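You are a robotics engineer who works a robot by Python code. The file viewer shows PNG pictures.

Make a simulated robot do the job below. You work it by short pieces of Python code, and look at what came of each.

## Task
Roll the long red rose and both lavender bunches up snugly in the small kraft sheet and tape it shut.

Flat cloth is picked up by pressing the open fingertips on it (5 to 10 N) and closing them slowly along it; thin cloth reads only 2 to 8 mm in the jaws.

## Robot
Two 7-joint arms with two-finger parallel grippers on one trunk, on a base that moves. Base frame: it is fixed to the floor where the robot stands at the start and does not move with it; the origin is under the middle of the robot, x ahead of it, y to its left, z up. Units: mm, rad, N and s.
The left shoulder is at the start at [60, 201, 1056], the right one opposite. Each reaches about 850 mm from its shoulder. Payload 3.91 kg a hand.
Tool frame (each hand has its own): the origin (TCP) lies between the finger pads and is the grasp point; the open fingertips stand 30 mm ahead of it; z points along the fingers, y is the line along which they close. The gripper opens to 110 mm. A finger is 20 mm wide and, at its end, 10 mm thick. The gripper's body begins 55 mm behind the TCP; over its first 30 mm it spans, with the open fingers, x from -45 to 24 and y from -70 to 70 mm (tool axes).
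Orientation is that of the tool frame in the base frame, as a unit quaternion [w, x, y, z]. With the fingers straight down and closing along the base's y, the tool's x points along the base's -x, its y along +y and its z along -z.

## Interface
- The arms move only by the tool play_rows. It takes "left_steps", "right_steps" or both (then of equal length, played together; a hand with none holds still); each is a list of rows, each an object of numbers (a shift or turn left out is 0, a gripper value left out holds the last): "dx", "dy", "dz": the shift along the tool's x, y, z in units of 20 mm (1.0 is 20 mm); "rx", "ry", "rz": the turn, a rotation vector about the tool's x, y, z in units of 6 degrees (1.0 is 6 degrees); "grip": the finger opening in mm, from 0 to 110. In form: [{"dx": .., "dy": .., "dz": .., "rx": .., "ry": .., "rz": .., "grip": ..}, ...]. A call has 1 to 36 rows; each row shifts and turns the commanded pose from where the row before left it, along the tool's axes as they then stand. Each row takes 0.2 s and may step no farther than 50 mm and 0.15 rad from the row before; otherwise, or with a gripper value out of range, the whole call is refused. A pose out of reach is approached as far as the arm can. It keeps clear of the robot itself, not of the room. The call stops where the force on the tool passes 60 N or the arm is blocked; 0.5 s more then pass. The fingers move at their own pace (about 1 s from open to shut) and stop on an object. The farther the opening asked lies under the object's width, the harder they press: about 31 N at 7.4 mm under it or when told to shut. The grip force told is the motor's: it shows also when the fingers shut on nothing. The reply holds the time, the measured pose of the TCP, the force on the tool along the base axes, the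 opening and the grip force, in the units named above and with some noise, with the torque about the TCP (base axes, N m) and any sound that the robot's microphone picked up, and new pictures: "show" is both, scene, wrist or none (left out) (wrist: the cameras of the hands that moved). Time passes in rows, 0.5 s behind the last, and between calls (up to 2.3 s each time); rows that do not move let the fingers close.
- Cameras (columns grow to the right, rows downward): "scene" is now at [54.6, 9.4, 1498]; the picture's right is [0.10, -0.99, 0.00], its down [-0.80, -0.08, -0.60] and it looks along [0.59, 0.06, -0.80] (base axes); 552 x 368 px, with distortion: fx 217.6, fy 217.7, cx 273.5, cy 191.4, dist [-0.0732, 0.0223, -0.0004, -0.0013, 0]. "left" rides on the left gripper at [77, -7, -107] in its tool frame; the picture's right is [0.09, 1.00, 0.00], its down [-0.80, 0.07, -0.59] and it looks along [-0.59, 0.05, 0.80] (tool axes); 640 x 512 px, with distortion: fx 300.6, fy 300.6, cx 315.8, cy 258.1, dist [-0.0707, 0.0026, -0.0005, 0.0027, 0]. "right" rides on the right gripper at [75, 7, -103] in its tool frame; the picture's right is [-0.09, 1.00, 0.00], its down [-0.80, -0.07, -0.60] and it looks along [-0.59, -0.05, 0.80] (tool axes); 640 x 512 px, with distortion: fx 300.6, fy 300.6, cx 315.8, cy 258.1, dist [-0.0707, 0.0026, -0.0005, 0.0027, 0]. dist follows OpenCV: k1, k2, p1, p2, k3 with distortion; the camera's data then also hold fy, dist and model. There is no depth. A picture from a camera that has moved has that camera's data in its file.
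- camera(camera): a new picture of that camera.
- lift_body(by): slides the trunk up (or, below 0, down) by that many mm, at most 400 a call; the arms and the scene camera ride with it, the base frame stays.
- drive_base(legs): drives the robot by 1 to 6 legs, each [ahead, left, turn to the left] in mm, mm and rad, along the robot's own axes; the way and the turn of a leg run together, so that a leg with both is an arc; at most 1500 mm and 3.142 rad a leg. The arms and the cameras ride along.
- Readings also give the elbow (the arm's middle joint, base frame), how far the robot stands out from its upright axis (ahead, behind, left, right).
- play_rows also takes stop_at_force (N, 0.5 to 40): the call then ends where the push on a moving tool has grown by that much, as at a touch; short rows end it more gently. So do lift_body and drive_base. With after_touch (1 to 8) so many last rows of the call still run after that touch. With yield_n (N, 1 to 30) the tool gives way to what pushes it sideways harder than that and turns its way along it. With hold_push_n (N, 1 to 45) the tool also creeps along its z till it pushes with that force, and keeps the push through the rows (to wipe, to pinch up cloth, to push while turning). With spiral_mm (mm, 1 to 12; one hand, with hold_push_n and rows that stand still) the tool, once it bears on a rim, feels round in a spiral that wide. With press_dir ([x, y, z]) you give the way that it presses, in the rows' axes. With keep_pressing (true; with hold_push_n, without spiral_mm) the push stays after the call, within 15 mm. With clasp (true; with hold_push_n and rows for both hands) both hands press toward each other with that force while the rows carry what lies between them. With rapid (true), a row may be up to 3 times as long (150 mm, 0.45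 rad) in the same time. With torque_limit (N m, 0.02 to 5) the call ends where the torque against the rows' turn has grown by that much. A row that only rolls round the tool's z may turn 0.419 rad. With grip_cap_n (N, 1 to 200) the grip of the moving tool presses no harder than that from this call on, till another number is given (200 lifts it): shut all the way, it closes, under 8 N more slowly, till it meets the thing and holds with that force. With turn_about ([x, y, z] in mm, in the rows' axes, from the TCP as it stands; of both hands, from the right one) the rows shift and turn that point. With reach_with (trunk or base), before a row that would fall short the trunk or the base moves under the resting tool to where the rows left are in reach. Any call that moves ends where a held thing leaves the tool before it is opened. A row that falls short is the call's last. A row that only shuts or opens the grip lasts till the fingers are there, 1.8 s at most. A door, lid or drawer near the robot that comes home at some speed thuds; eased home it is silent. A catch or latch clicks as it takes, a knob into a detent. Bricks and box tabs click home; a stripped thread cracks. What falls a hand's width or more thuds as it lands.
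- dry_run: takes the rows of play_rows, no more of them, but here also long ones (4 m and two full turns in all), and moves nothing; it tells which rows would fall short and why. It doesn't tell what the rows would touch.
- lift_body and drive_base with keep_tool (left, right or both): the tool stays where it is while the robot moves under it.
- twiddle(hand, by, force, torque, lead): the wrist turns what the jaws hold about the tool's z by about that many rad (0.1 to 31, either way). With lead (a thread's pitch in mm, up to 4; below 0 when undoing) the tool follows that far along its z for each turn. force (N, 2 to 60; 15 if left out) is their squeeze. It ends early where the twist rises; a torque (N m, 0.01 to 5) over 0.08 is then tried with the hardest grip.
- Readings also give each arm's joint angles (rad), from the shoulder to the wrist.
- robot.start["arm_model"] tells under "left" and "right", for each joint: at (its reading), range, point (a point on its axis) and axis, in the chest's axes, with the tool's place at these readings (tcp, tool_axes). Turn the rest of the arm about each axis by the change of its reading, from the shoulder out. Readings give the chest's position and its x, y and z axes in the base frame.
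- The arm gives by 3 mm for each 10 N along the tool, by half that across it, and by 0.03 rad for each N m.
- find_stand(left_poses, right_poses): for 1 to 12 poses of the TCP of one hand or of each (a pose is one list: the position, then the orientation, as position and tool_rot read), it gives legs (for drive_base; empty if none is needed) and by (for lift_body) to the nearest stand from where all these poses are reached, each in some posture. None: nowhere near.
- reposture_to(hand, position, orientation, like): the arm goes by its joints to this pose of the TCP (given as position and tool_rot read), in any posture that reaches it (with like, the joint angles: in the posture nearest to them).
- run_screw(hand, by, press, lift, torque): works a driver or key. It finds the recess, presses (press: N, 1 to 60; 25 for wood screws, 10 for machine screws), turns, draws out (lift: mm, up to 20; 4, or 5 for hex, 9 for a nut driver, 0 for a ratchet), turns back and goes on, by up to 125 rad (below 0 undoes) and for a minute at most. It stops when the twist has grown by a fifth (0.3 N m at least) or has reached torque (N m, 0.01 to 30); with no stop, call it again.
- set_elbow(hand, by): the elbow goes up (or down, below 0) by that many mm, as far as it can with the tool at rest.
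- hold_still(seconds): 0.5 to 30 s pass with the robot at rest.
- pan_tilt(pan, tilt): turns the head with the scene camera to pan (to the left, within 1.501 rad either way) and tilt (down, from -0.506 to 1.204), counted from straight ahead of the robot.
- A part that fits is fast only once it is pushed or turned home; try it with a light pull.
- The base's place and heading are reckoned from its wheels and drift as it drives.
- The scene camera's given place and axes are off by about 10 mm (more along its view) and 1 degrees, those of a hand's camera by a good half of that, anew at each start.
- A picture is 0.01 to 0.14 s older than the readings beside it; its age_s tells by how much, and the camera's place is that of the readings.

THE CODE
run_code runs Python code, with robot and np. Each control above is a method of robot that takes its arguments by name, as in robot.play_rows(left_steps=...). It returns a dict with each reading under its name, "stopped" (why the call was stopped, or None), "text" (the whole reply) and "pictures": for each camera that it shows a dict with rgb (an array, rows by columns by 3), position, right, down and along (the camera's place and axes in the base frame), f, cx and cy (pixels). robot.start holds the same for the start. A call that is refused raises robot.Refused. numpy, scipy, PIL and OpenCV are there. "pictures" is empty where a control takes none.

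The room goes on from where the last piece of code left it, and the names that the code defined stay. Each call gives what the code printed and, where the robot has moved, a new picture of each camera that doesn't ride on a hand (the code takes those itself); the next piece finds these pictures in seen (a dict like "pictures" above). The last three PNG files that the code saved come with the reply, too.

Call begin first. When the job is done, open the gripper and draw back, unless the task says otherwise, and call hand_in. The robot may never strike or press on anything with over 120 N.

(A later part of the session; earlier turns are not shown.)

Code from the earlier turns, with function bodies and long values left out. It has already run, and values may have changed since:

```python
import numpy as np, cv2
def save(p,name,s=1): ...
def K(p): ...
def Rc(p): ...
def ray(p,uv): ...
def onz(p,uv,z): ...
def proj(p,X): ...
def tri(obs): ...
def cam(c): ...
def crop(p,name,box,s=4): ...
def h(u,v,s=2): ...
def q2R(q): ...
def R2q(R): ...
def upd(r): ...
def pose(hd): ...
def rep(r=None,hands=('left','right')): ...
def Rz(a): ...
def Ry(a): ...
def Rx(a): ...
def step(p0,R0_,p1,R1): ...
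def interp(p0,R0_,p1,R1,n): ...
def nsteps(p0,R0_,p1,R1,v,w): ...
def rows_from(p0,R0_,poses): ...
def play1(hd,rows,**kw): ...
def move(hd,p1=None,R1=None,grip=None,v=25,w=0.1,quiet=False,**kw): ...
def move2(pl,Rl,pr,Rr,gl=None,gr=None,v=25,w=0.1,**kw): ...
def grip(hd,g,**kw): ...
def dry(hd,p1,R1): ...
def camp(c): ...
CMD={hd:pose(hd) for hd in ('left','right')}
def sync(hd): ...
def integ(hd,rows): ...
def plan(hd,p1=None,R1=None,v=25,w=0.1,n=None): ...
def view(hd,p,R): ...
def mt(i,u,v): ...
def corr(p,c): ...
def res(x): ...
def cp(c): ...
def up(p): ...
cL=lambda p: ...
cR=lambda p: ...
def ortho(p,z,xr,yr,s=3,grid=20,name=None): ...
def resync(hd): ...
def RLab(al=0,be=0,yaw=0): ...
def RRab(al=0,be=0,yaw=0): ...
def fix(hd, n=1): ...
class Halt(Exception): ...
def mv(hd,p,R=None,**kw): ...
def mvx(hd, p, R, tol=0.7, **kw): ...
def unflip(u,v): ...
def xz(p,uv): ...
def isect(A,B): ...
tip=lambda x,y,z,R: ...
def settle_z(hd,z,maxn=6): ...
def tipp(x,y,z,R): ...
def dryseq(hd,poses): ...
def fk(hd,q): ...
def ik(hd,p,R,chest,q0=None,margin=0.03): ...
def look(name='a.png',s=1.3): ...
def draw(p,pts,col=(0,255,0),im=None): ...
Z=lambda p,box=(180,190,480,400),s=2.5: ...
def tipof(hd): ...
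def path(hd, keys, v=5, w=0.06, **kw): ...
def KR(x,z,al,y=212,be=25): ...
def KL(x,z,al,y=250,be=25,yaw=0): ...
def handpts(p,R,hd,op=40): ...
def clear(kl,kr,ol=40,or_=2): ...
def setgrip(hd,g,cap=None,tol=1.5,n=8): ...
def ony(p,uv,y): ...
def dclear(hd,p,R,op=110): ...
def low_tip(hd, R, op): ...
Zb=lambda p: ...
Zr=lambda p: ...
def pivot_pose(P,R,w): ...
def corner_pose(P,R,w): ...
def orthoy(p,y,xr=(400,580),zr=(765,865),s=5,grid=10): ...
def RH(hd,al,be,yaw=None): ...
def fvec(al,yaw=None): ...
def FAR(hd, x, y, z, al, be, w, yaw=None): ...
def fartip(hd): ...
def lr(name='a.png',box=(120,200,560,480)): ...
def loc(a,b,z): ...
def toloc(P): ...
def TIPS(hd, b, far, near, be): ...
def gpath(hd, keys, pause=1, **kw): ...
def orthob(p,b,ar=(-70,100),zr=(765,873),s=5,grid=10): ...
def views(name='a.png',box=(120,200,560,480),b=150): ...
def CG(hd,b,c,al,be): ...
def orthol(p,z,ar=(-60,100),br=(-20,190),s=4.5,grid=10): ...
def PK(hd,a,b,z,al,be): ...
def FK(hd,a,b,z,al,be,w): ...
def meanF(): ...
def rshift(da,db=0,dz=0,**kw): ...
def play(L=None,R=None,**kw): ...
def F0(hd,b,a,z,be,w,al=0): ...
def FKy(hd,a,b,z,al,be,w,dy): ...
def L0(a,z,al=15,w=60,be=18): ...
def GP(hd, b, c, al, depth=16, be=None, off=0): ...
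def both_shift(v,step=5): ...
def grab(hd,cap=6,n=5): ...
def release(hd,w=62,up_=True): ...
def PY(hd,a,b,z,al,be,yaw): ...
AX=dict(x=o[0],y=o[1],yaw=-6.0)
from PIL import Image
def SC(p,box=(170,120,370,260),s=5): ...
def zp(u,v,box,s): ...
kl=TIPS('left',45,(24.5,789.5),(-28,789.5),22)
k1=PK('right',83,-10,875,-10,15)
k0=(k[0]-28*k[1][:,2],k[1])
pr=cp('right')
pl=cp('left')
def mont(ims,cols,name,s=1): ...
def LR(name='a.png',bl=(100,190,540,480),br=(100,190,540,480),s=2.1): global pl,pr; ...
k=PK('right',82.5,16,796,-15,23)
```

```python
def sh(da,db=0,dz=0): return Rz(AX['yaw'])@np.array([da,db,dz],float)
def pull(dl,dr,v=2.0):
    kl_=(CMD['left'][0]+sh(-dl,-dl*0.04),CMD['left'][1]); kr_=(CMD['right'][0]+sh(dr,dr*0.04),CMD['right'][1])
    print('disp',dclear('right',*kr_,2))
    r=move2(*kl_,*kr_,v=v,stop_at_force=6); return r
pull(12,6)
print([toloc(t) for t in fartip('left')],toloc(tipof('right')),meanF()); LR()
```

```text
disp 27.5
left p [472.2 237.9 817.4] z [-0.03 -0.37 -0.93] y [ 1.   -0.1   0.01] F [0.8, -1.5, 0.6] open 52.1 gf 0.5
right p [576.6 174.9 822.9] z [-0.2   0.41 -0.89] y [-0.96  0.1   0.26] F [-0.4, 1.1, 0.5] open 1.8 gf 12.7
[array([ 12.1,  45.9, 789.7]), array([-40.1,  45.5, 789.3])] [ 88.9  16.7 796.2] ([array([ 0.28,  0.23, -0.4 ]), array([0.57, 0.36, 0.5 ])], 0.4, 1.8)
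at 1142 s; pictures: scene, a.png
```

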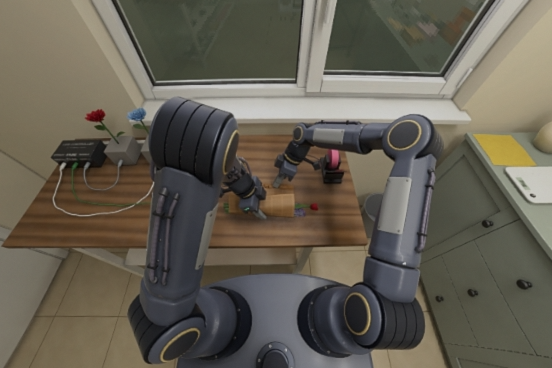

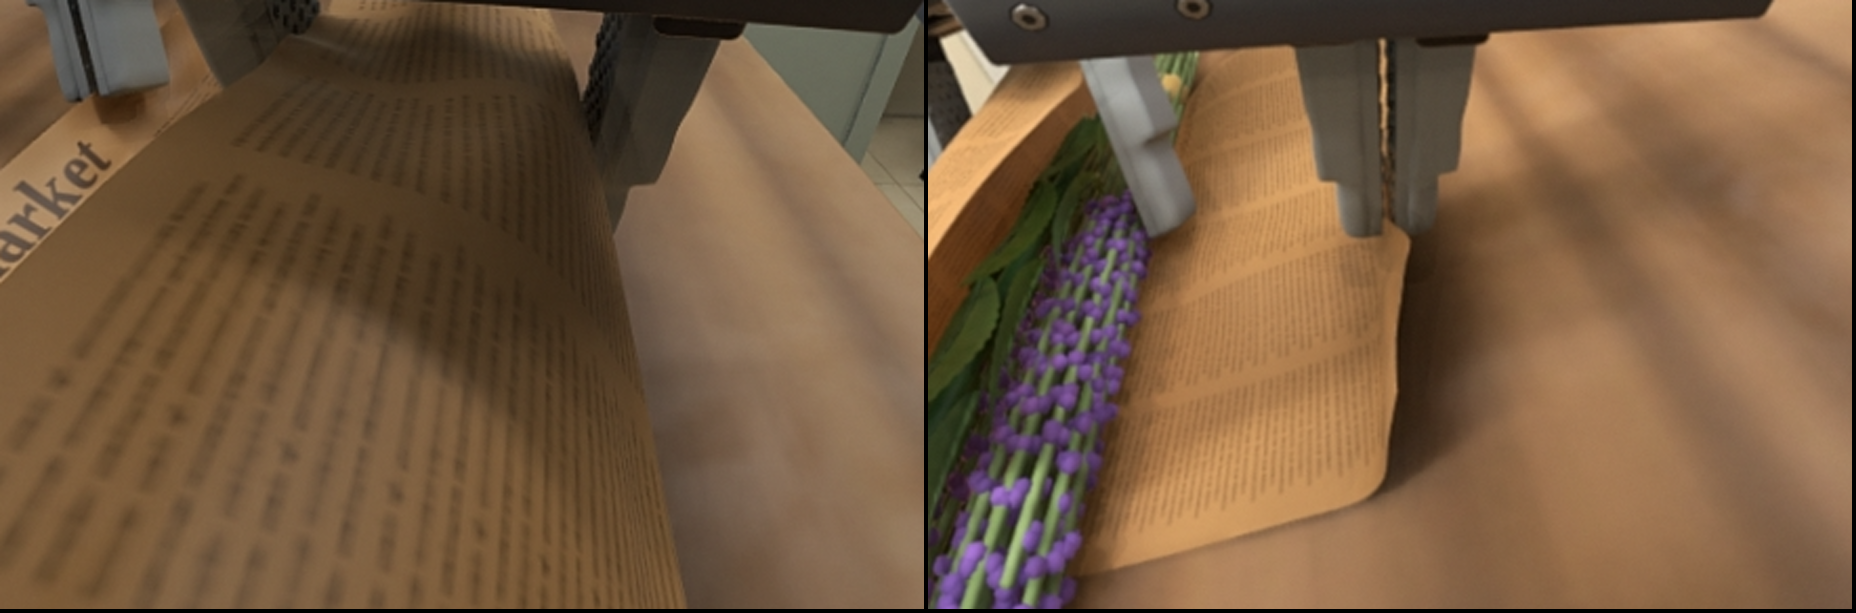

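```python
pull(6,12)
print([toloc(t) for t in fartip('left')],toloc(tipof('right')),meanF()); LR(br=(20,190,460,511))
mont([orthol(pr,785,ar=(-50,130),br=(-80,130),s=5)],1,'b.png')
```

```text
disp 26.8
left p [466.4 236.  818.1] z [-0.03 -0.37 -0.93] y [ 1.   -0.1   0.01] F [-0.1, 0.4, 0.5] open 52.1 gf 0.0
right p [590.2 173.5 822.4] z [-0.2   0.41 -0.89] y [-0.96  0.1   0.26] F [-0.3, -0.1, 0.4] open 1.8 gf 13.0
[array([  6.4,  43.4, 790.4]), array([-45.6,  43. , 790.1])] [102.6  16.7 795.7] ([array([ 0.44,  0.55, -0.3 ]), array([-0.94,  0.3 , -0.4 ])], 0.0, 1.8)
at 1145 s; pictures: scene, a.png, b.png
```

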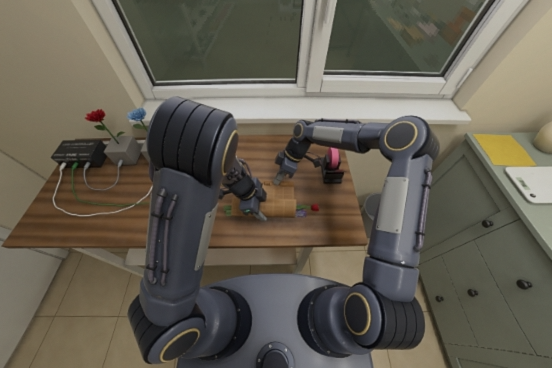

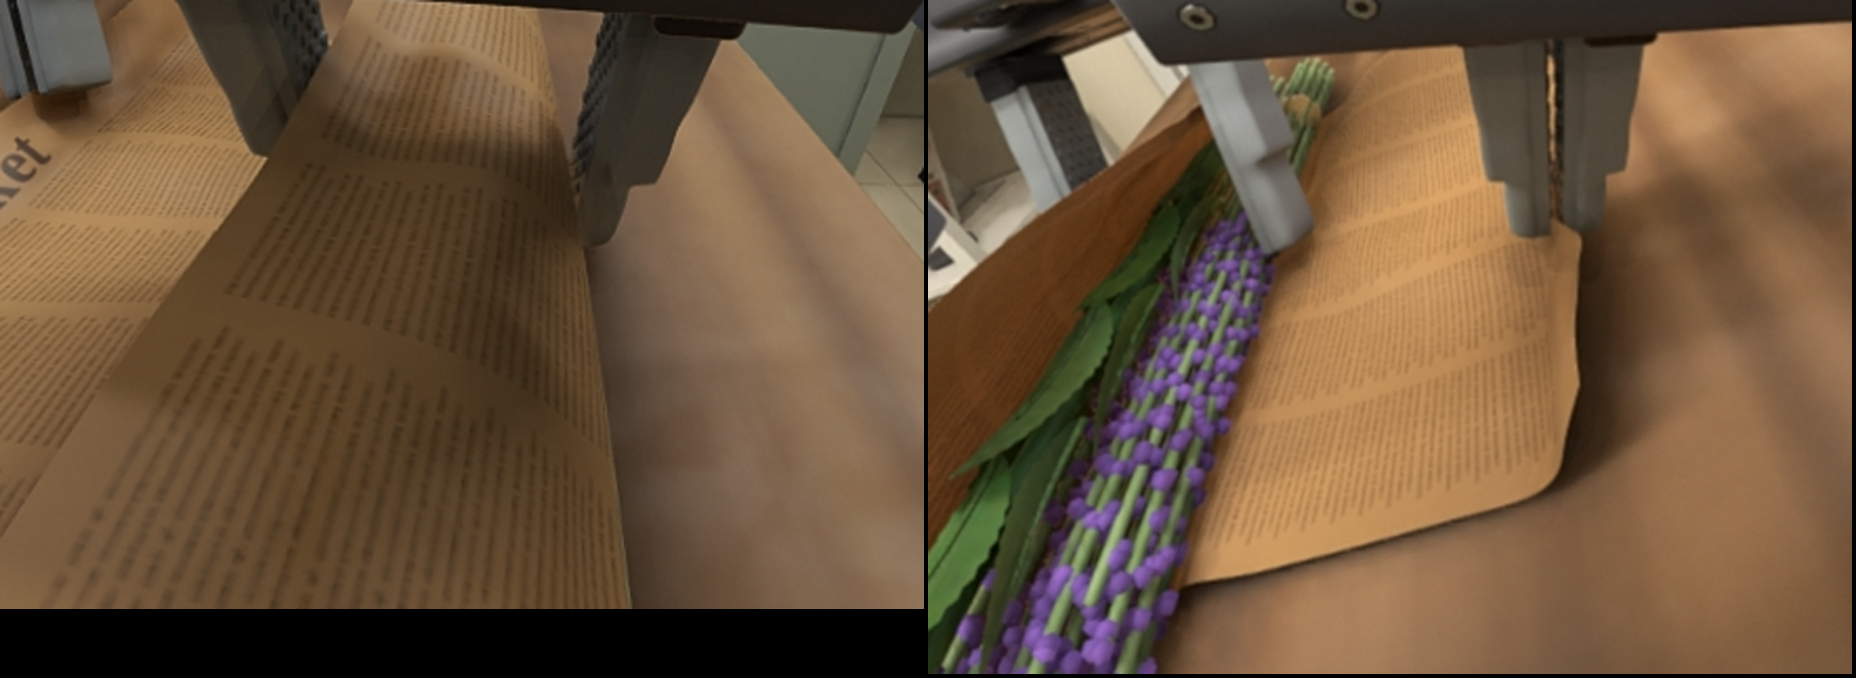

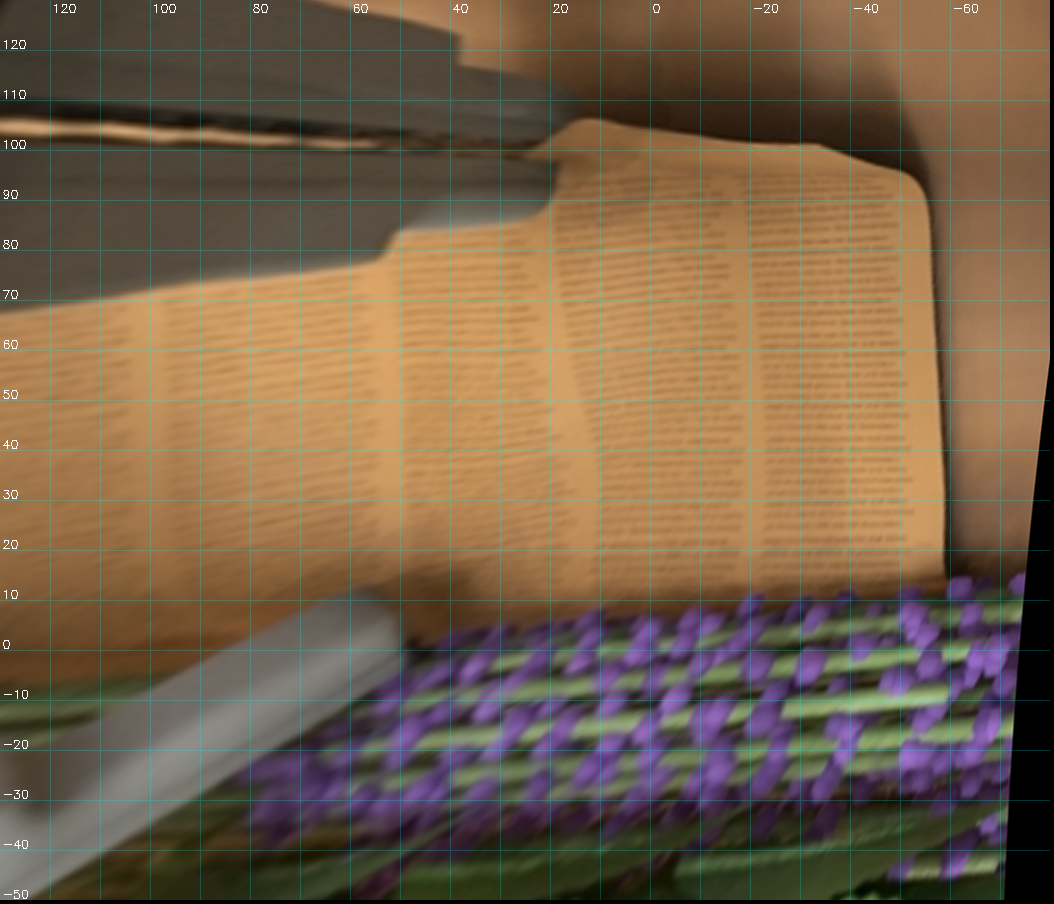

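```python
ps=cp('scene')
mont([up(pr),SC(ps,(215,170,335,240),7)],2,'a.png',1.2)
mont([up(pl)],1,'b.png',1.3)
```

```text
at 1147 s; pictures: a.png, b.png
```

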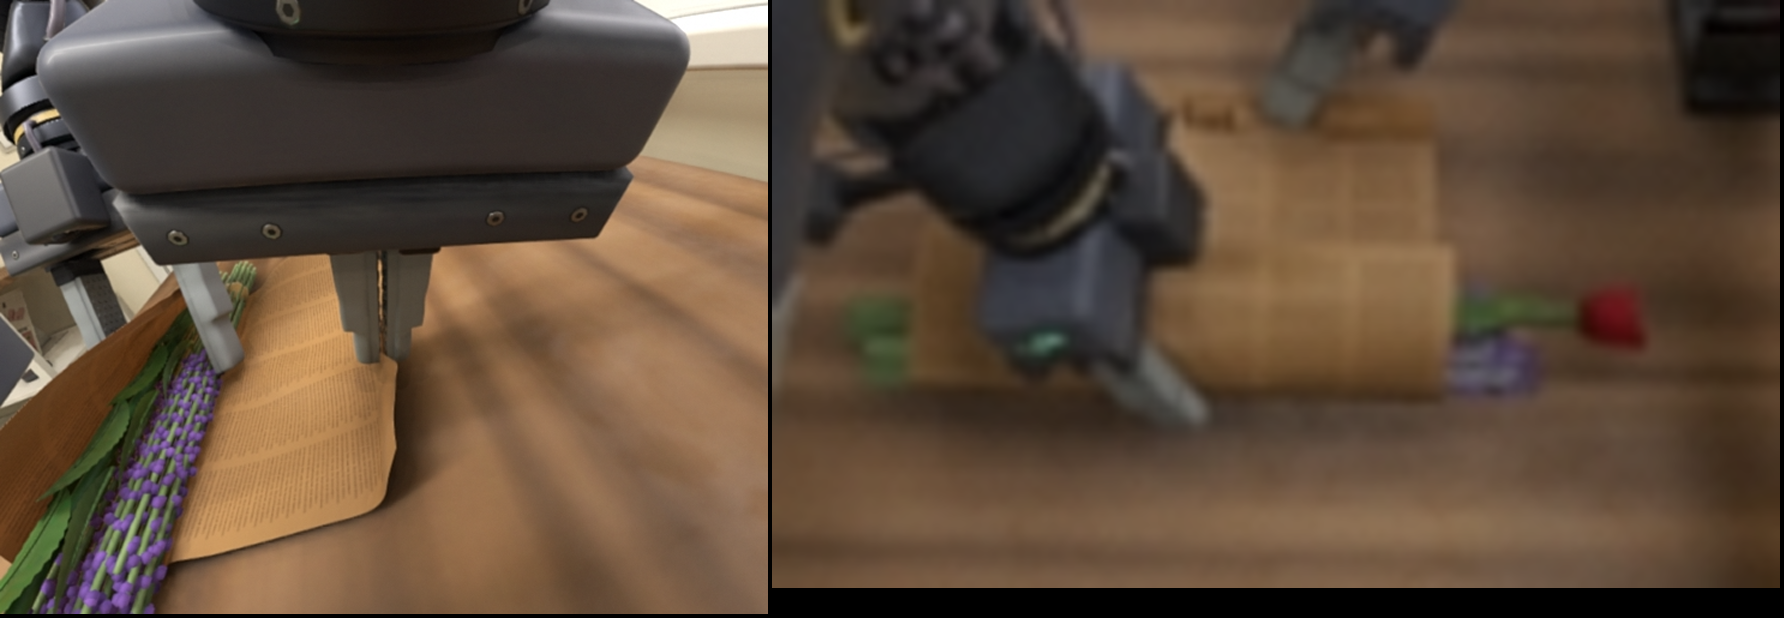

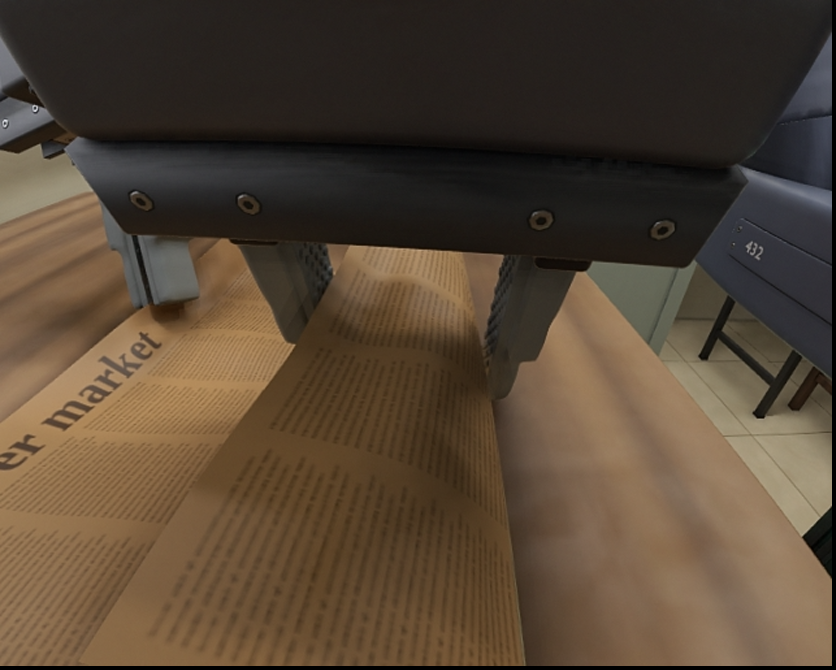

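```python
play1('right',[{'grip':24.0},{},{}],grip_cap_n=200)
p,R=CMD['right']
ks=[(p-45*R[:,2],R),PK('right',40,-30,880,0,15),PK('right',-10,-60,880,0,10)]
print([dclear('right',*q,80) for q in ks],[clear(CMD['left'],q,52,80)[0] for q in ks])
path('right',ks,v=14,w=0.08)
play1('right',[{'grip':80.0},{},{}])
pr=cp('right')
mont([Z(pr,(180,190,480,420),3.5)],1,'a.png')
mont([orthol(pr,795,ar=(-70,60),br=(-140,0),s=6)],1,'b.png')
```

```text
[32.3, 77.0, 106.9] [39.3, 54.8, 84.6]
right p [463.1 116.3 908.6] z [ 0.02  0.18 -0.98] y [-0.99  0.1  -0.01] F [-1.5, -0.1, 0.1] open 23.4 gf 0.2
at 1156 s; pictures: scene, a.png, b.png
```

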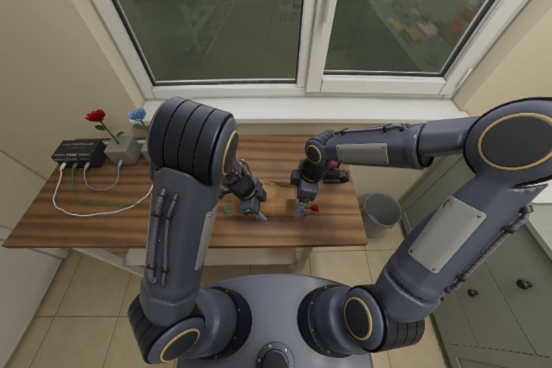

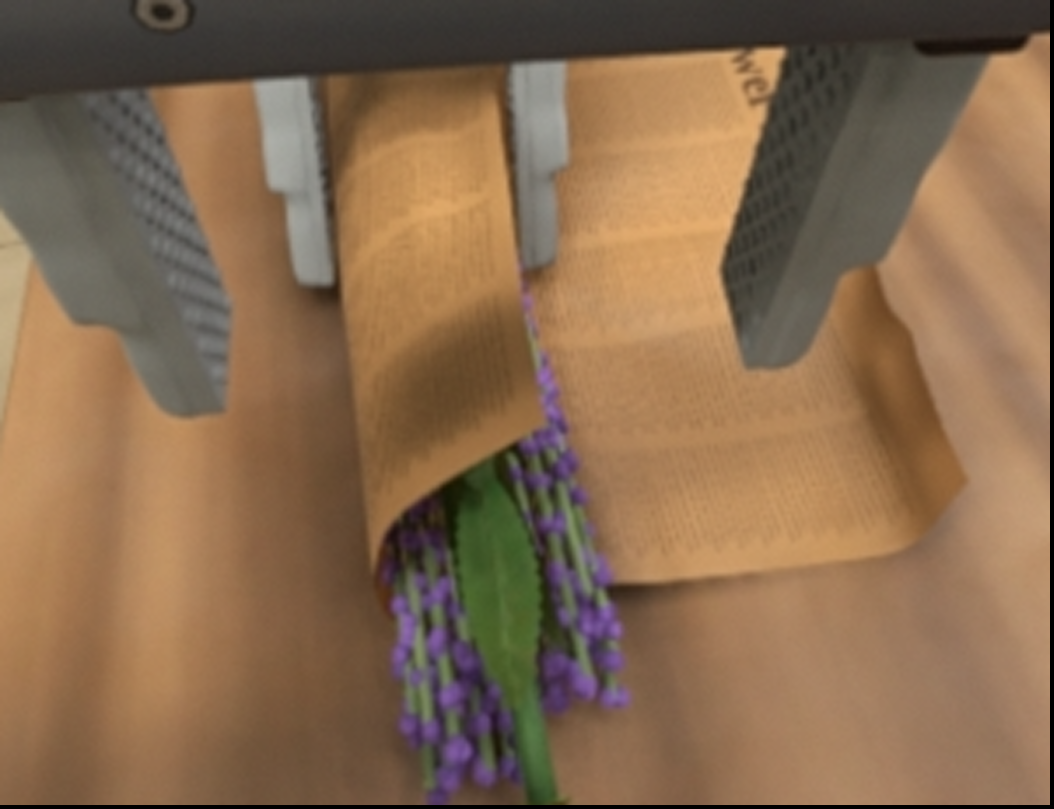

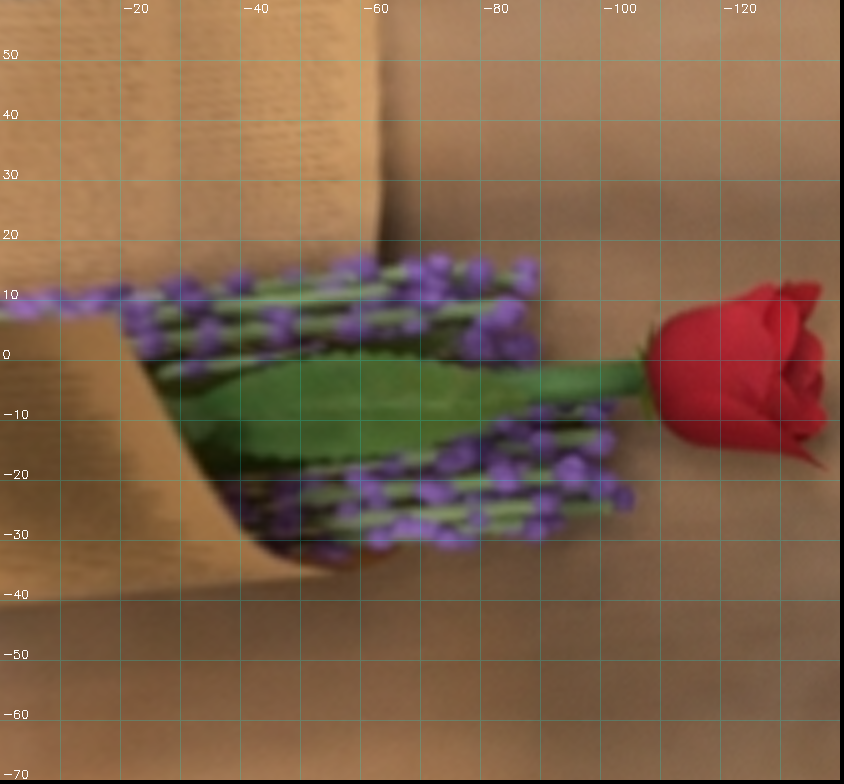

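```python
pT=pr
ks=[(np.array([462,40,905.]),RRab(0,35,0)),(np.array([462,-5,870.]),RRab(0,52,0)),(np.array([462,-10,855.]),RRab(0,52,0))]
print([dclear('right',*q,80) for q in ks])
path('right',ks,v=20,w=0.1)
pr=cp('right'); pE=pr
mont([Z(pr,(200,200,460,380),5)],1,'a.png')
mont([orthob(pr,-60,ar=(-70,120),zr=(765,873),s=6)],1,'b.png')
```

```text
[43.9, 34.2, 33.2]
right p [464.1 -12.7 854.9] z [ 0.    0.79 -0.62] y [-1.    0.   -0.01] F [-0.3, 0.2, 0.5] open 80.3 gf 0.1
at 1158 s; pictures: scene, a.png, b.png
```

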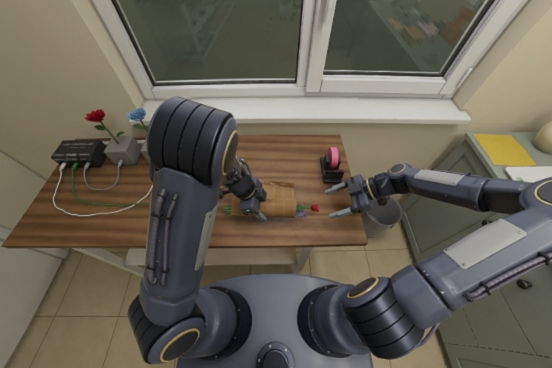

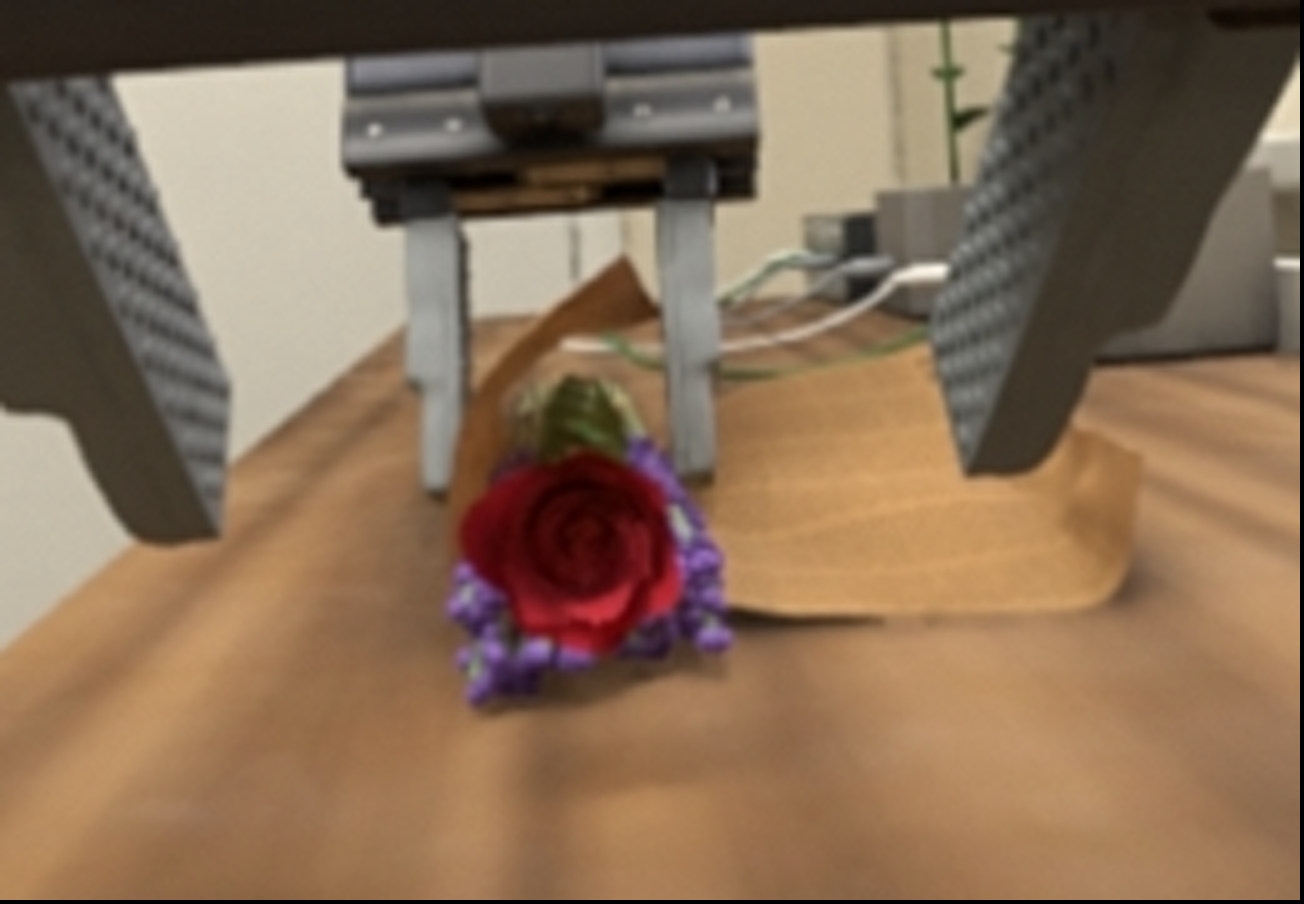

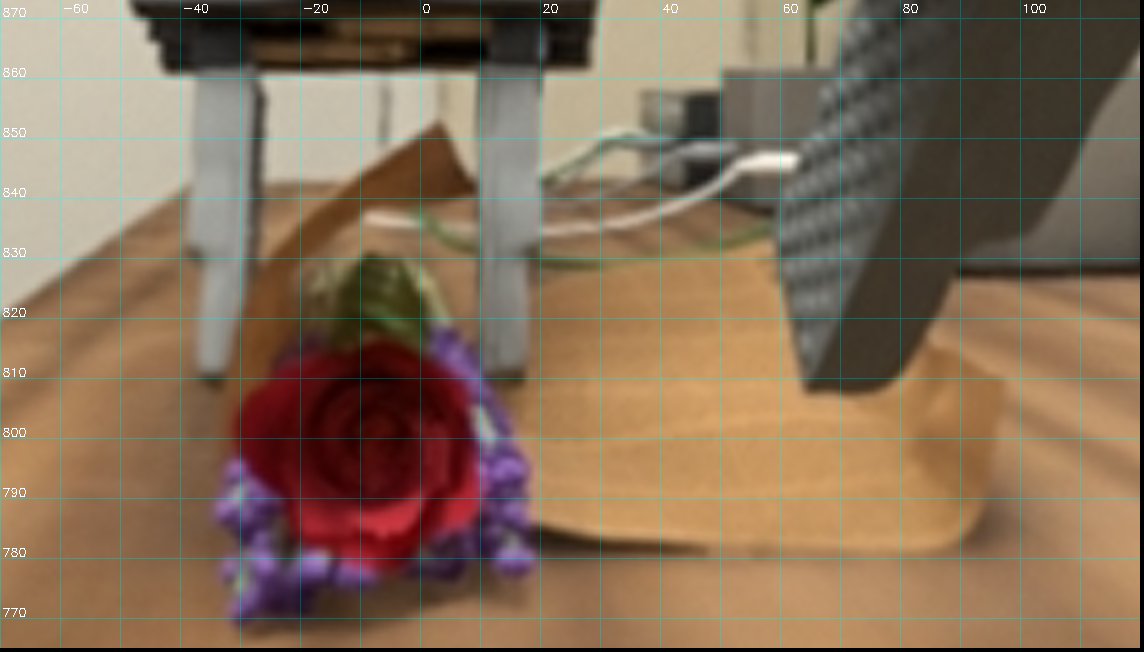

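```python
bT=(180,190); bE=(200,200)
for nm,ua,ub in [('lid corner',(543,428),(625,256)),('far corner',(968,482),(1143,460)),('F tip',(618,695),(714,638)),('R tip',(437,797),(478,692))]:
    X,e=tri([(pT,zp(*ua,bT,3.5)),(pE,zp(*ub,bE,5))]); print(nm,toloc(X),e)
for uv in [(640,583),(750,570),(890,552)]: print(toloc(onz(pT,zp(*uv,bT,3.5),783)))
mont([orthol(pT,783,ar=(-70,130),br=(-100,130),s=4.5)],1,'b.png')
pl=cp('left'); mont([orthol(pl,784,ar=(-70,130),br=(-20,200),s=4.5)],1,'a.png')
```

```text
lid corner [  2.3 -59.7 852.3] [1.2, 1.2]
far corner [ 99.7 -53.  807.4] [0.1, 0.1]
F tip [ 15.8 -84.1 786.8] [0.1, 0.1]
R tip [ -23.3 -100.4  784.5] [0.2, 0.2]
[ 25.6 -57.2 783. ]
[ 52.1 -56.6 783. ]
[ 86.9 -55.6 783. ]
at 1158 s; pictures: b.png, a.png
```

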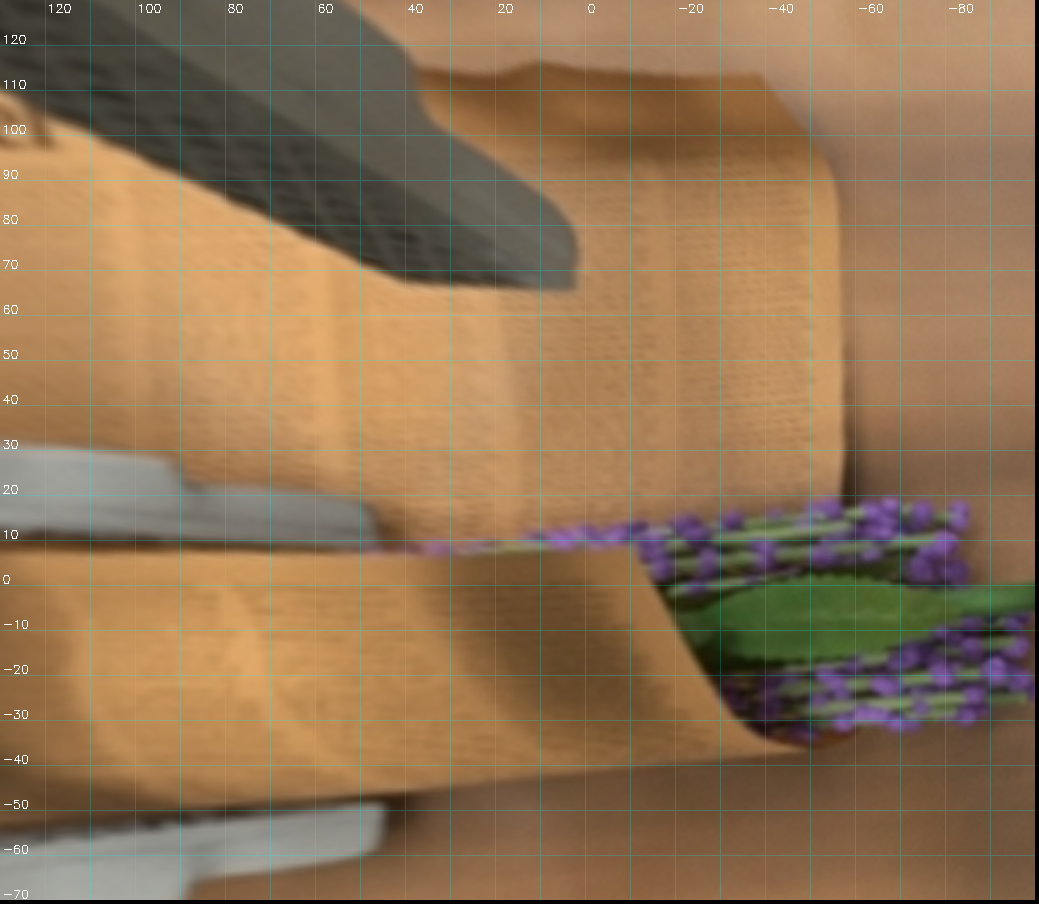

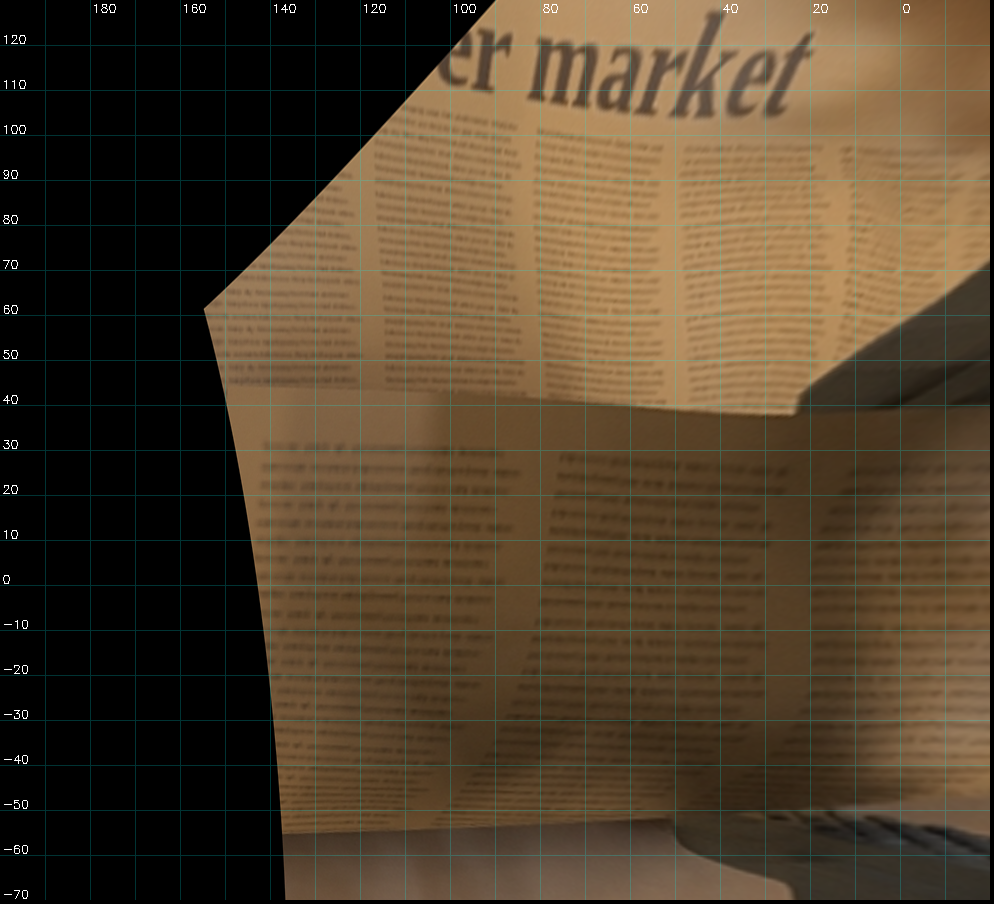

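```python
c0=loc(-19.5,45,0); print(c0)
AX=dict(x=465.5,y=180.0,yaw=-0.5); YAW=-0.5
print([toloc(t) for t in fartip('left')])
kl=TIPS('left',47,(25.5,790),(-26.5,790),22)
path('left',[kl[:2]],v=2,w=0.02)
print([toloc(t) for t in fartip('left')])
kA=TIPS('right',-14,(34,875),(-46,875),20); kB=TIPS('right',-14,(34,789.5),(-46,789.5),20)
ks=[(np.array([462,10,900.]),RRab(0,42,0)),(np.array([460,90,915.]),RRab(0,25,0)),kA[:2],kB[:2]]
print([dclear('right',*q,80) for q in ks],[clear(CMD['left'],q,52,80) for q in ks])
path('right',ks[:3],v=20,w=0.1)
LR()
```

```text
[465.81060389 226.79179033   0.        ]
[array([ 25.6,  42.3, 790.5]), array([-26.4,  46.9, 790.2])]
left p [463.8 237.6 817.8] z [ 0.   -0.36 -0.93] y [ 1.   -0.01  0.  ] F [0.1, 0.0, 1.1] open 52.2 gf 0.0
[array([ 24. ,  46.8, 789.9]), array([-28.2,  46.7, 789.8])]
[38.8, 78.3, 101.7, 84.3] [(179.2, 6.3, 91.0), (105.2, 6.3, 103.6), (42.3, 6.3, 91.6), (38.0, 6.3, 6.1)]
right p [459.2 155.5 902.7] z [ 0.    0.34 -0.94] y [-1.  0. -0.] F [-1.5, 1.2, -0.4] open 80.3 gf 0.1
at 1162 s; pictures: scene, a.png
```

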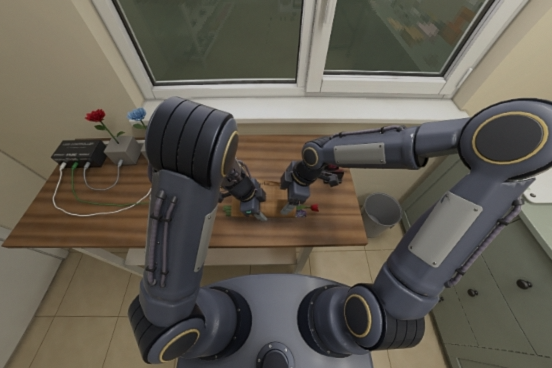

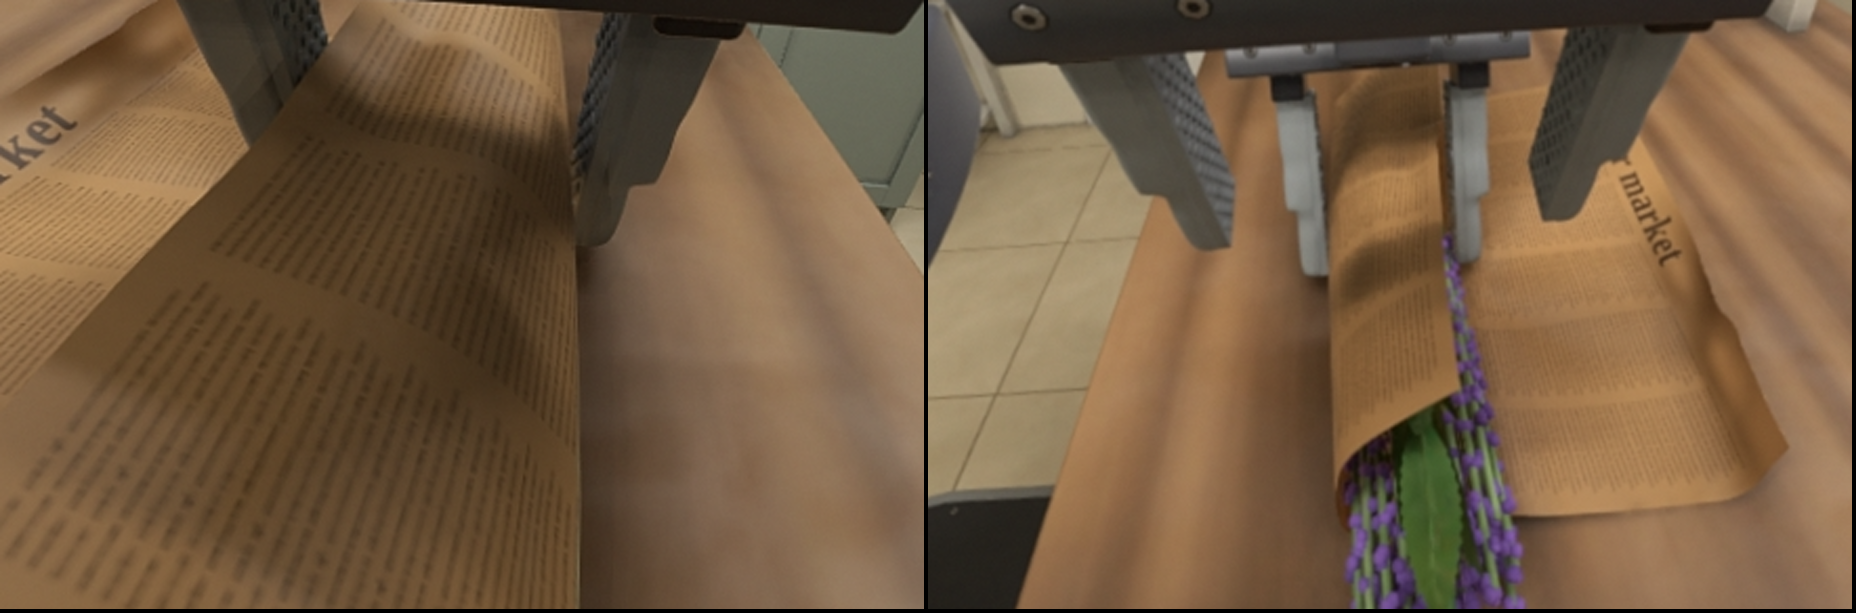

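```python
path('right',[TIPS('right',-14,(34,790),(-46,790),20)[:2]],v=10,stop_at_force=5)
gpath('right',[TIPS('right',-14,(f,790),(n,790),20) for f,n in ((31,-39),(28,-33),(25.5,-29),(24.5,-26.5))],pause=1,grip_cap_n=8)
LR('a.png')
gpath('left',[TIPS('left',47,(30,791.5),(-36,791.5),22)],pause=2)
path('left',[TIPS('left',84,(30,791.5),(-36,791.5),20)[:2]],v=5)
gpath('left',[TIPS('left',84,(f,790),(n,790),20) for f,n in ((27.5,-31),(25,-26.5))],pause=1)
LR('b.png')
```

```text
right p [461.5 155.8 818. ] z [ 0.01  0.34 -0.94] y [-1.    0.01 -0.  ] F [-0.4, -1.6, 0.7] open 80.3 gf 0.1
right p [465.3 156.5 816.4] z [ 0.    0.35 -0.94] y [-1.    0.01 -0.  ] F [0.3, -0.7, 0.0] open 52.9 gf 0.0
tips [array([ 26.5, -13.1, 788.3]), array([-26.4, -13.2, 788.2])]
left p [464.1 238.3 819.2] z [-0.   -0.36 -0.93] y [ 1. -0. -0.] F [-0.2, 1.0, -0.2] open 66.0 gf 0.0
tips [array([ 31.1,  47.5, 791.2]), array([-34.9,  47.2, 791.3])]
left p [462.5 273.  820.5] z [ 0.01 -0.34 -0.94] y [ 1.   -0.    0.01] F [0.4, -0.2, 0.6] open 66.0 gf 0.1
left p [464.6 274.9 819.4] z [ 0.   -0.34 -0.94] y [ 1. -0.  0.] F [1.0, 0.5, -0.1] open 51.0 gf 0.3
tips [array([ 24. ,  85. , 791.3]), array([-27. ,  84.6, 791. ])]
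at 1174 s; pictures: scene, a.png, b.png
```

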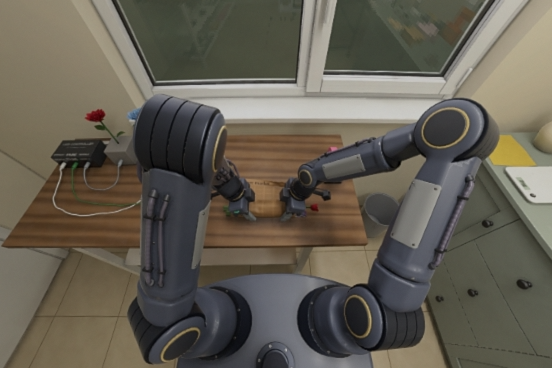

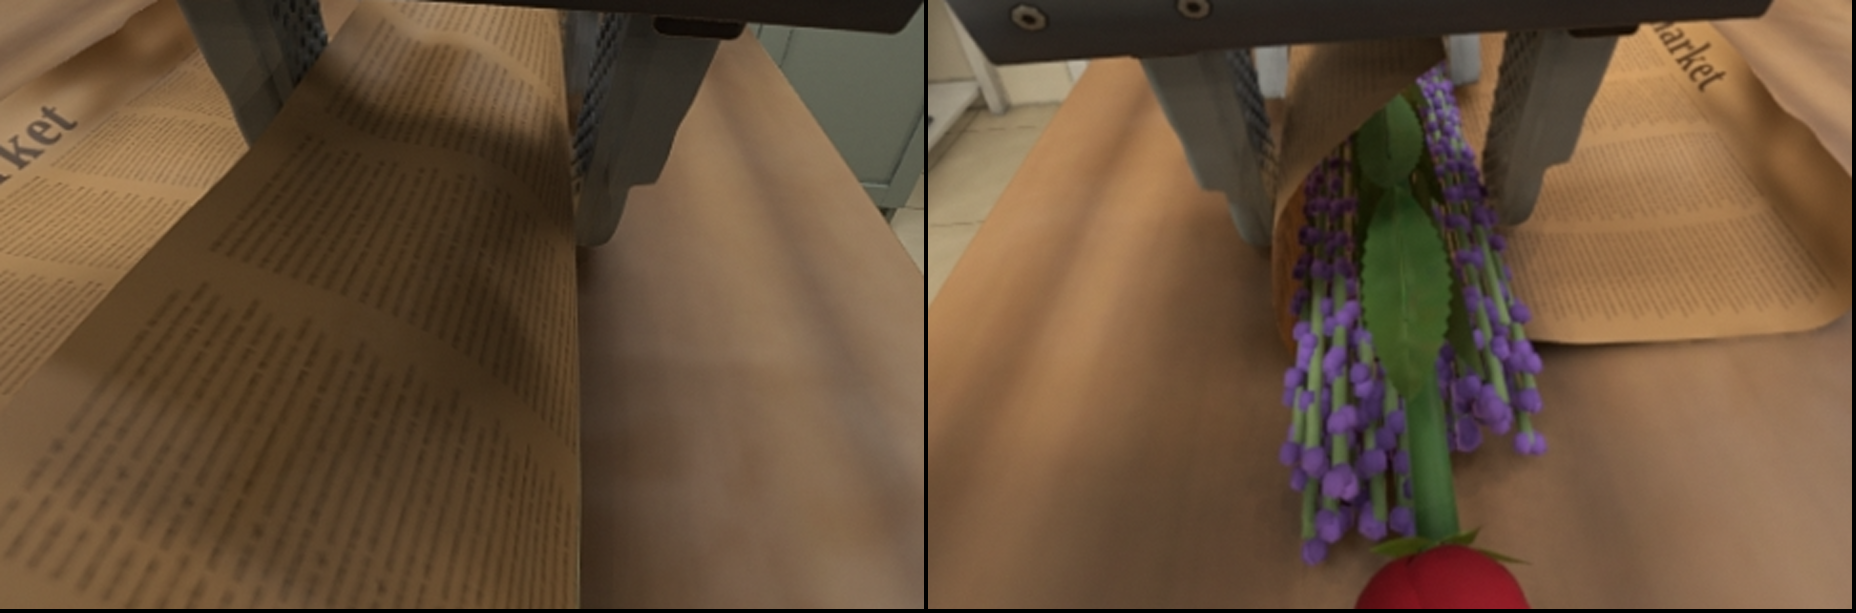

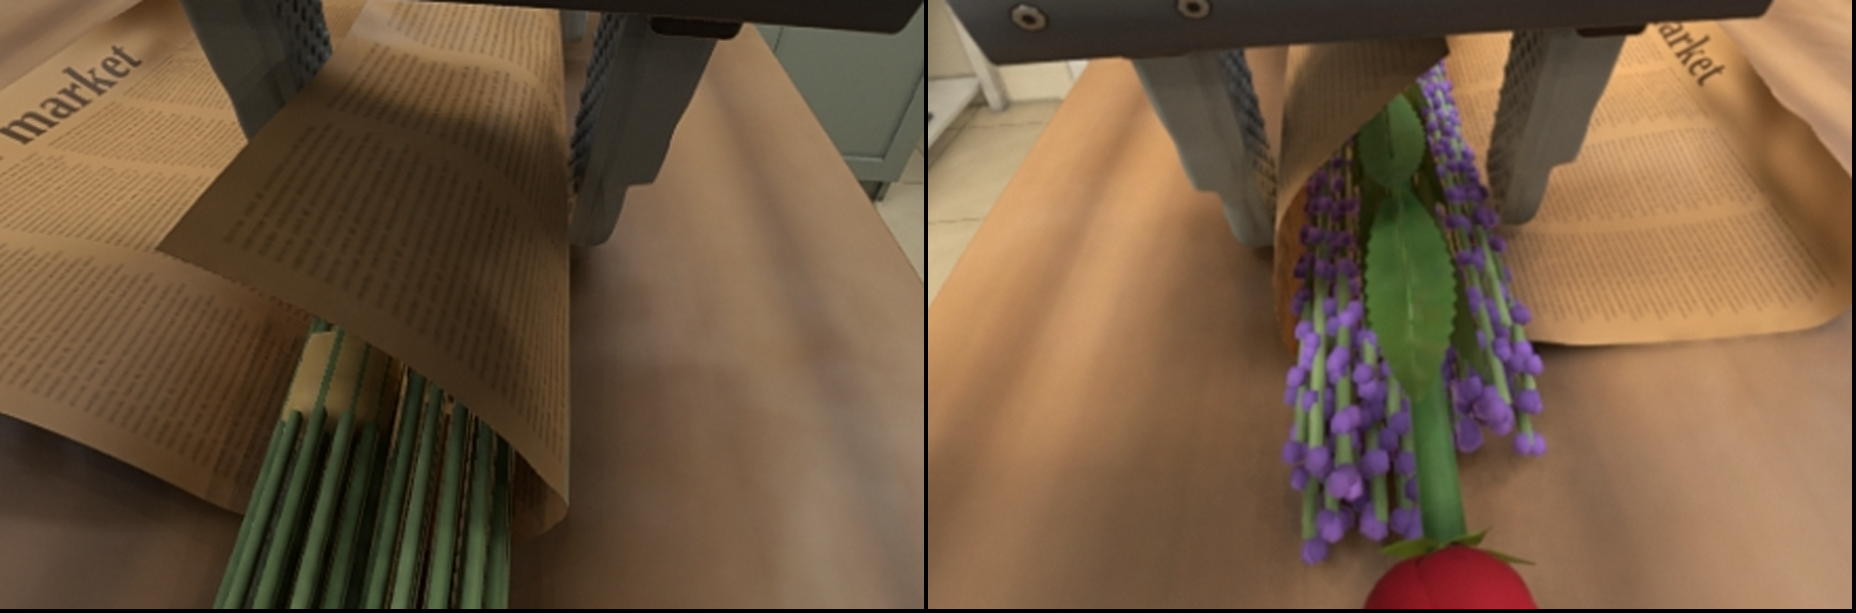

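```python
gpath('right',[TIPS('right',-14,(30,792),(-36,792),20)],pause=2)
path('right',[TIPS('right',20,(30,792),(-36,792),20)[:2]],v=5)
gpath('right',[TIPS('right',20,(f,790),(n,790),20) for f,n in ((27,-31),(24.3,-26.7))],pause=1)
ks=[FK('right',24.5,20,z,al,20,51) for al,z in ((-10,790.5),(-20,791),(-32,791))]
print([clear(CMD['left'],q,52,51) for q in ks],[dclear('right',*q,51) for q in ks])
path('right',ks,v=5,w=0.04)
print([toloc(t) for t in fartip('right')])
LR('a.png')
```

```text
right p [463.5 156.3 820.7] z [ 0.01  0.34 -0.94] y [-1.    0.01 -0.01] F [0.1, 0.5, 0.0] open 65.8 gf 0.0
tips [array([ 31.3, -13.4, 792.7]), array([-34.5, -13.6, 792.2])]
right p [462.3 190.2 819.2] z [ 0.01  0.34 -0.94] y [-1.    0.   -0.01] F [0.2, 0.6, 0.2] open 65.8 gf 0.0
right p [464.9 189.7 816.9] z [ 0.    0.34 -0.94] y [-1.  0. -0.] F [-1.3, 0.3, -1.1] open 50.9 gf 0.1
tips [array([ 24.8,  19.9, 788.8]), array([-26.1,  19.8, 788.6])]
[(37.6, 6.6, 5.4), (37.6, 6.6, 4.4), (37.7, 6.6, 2.8)] [82.3, 71.0, 61.9]
right p [485.4 189.2 827.6] z [-0.49  0.35 -0.8 ] y [-0.85  0.    0.53] F [0.2, -0.2, 0.0] open 50.9 gf 0.5
[array([ 26.5,  19.8, 790.3]), array([-16.7,  19.6, 817.1])]
at 1182 s; pictures: scene, a.png
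```

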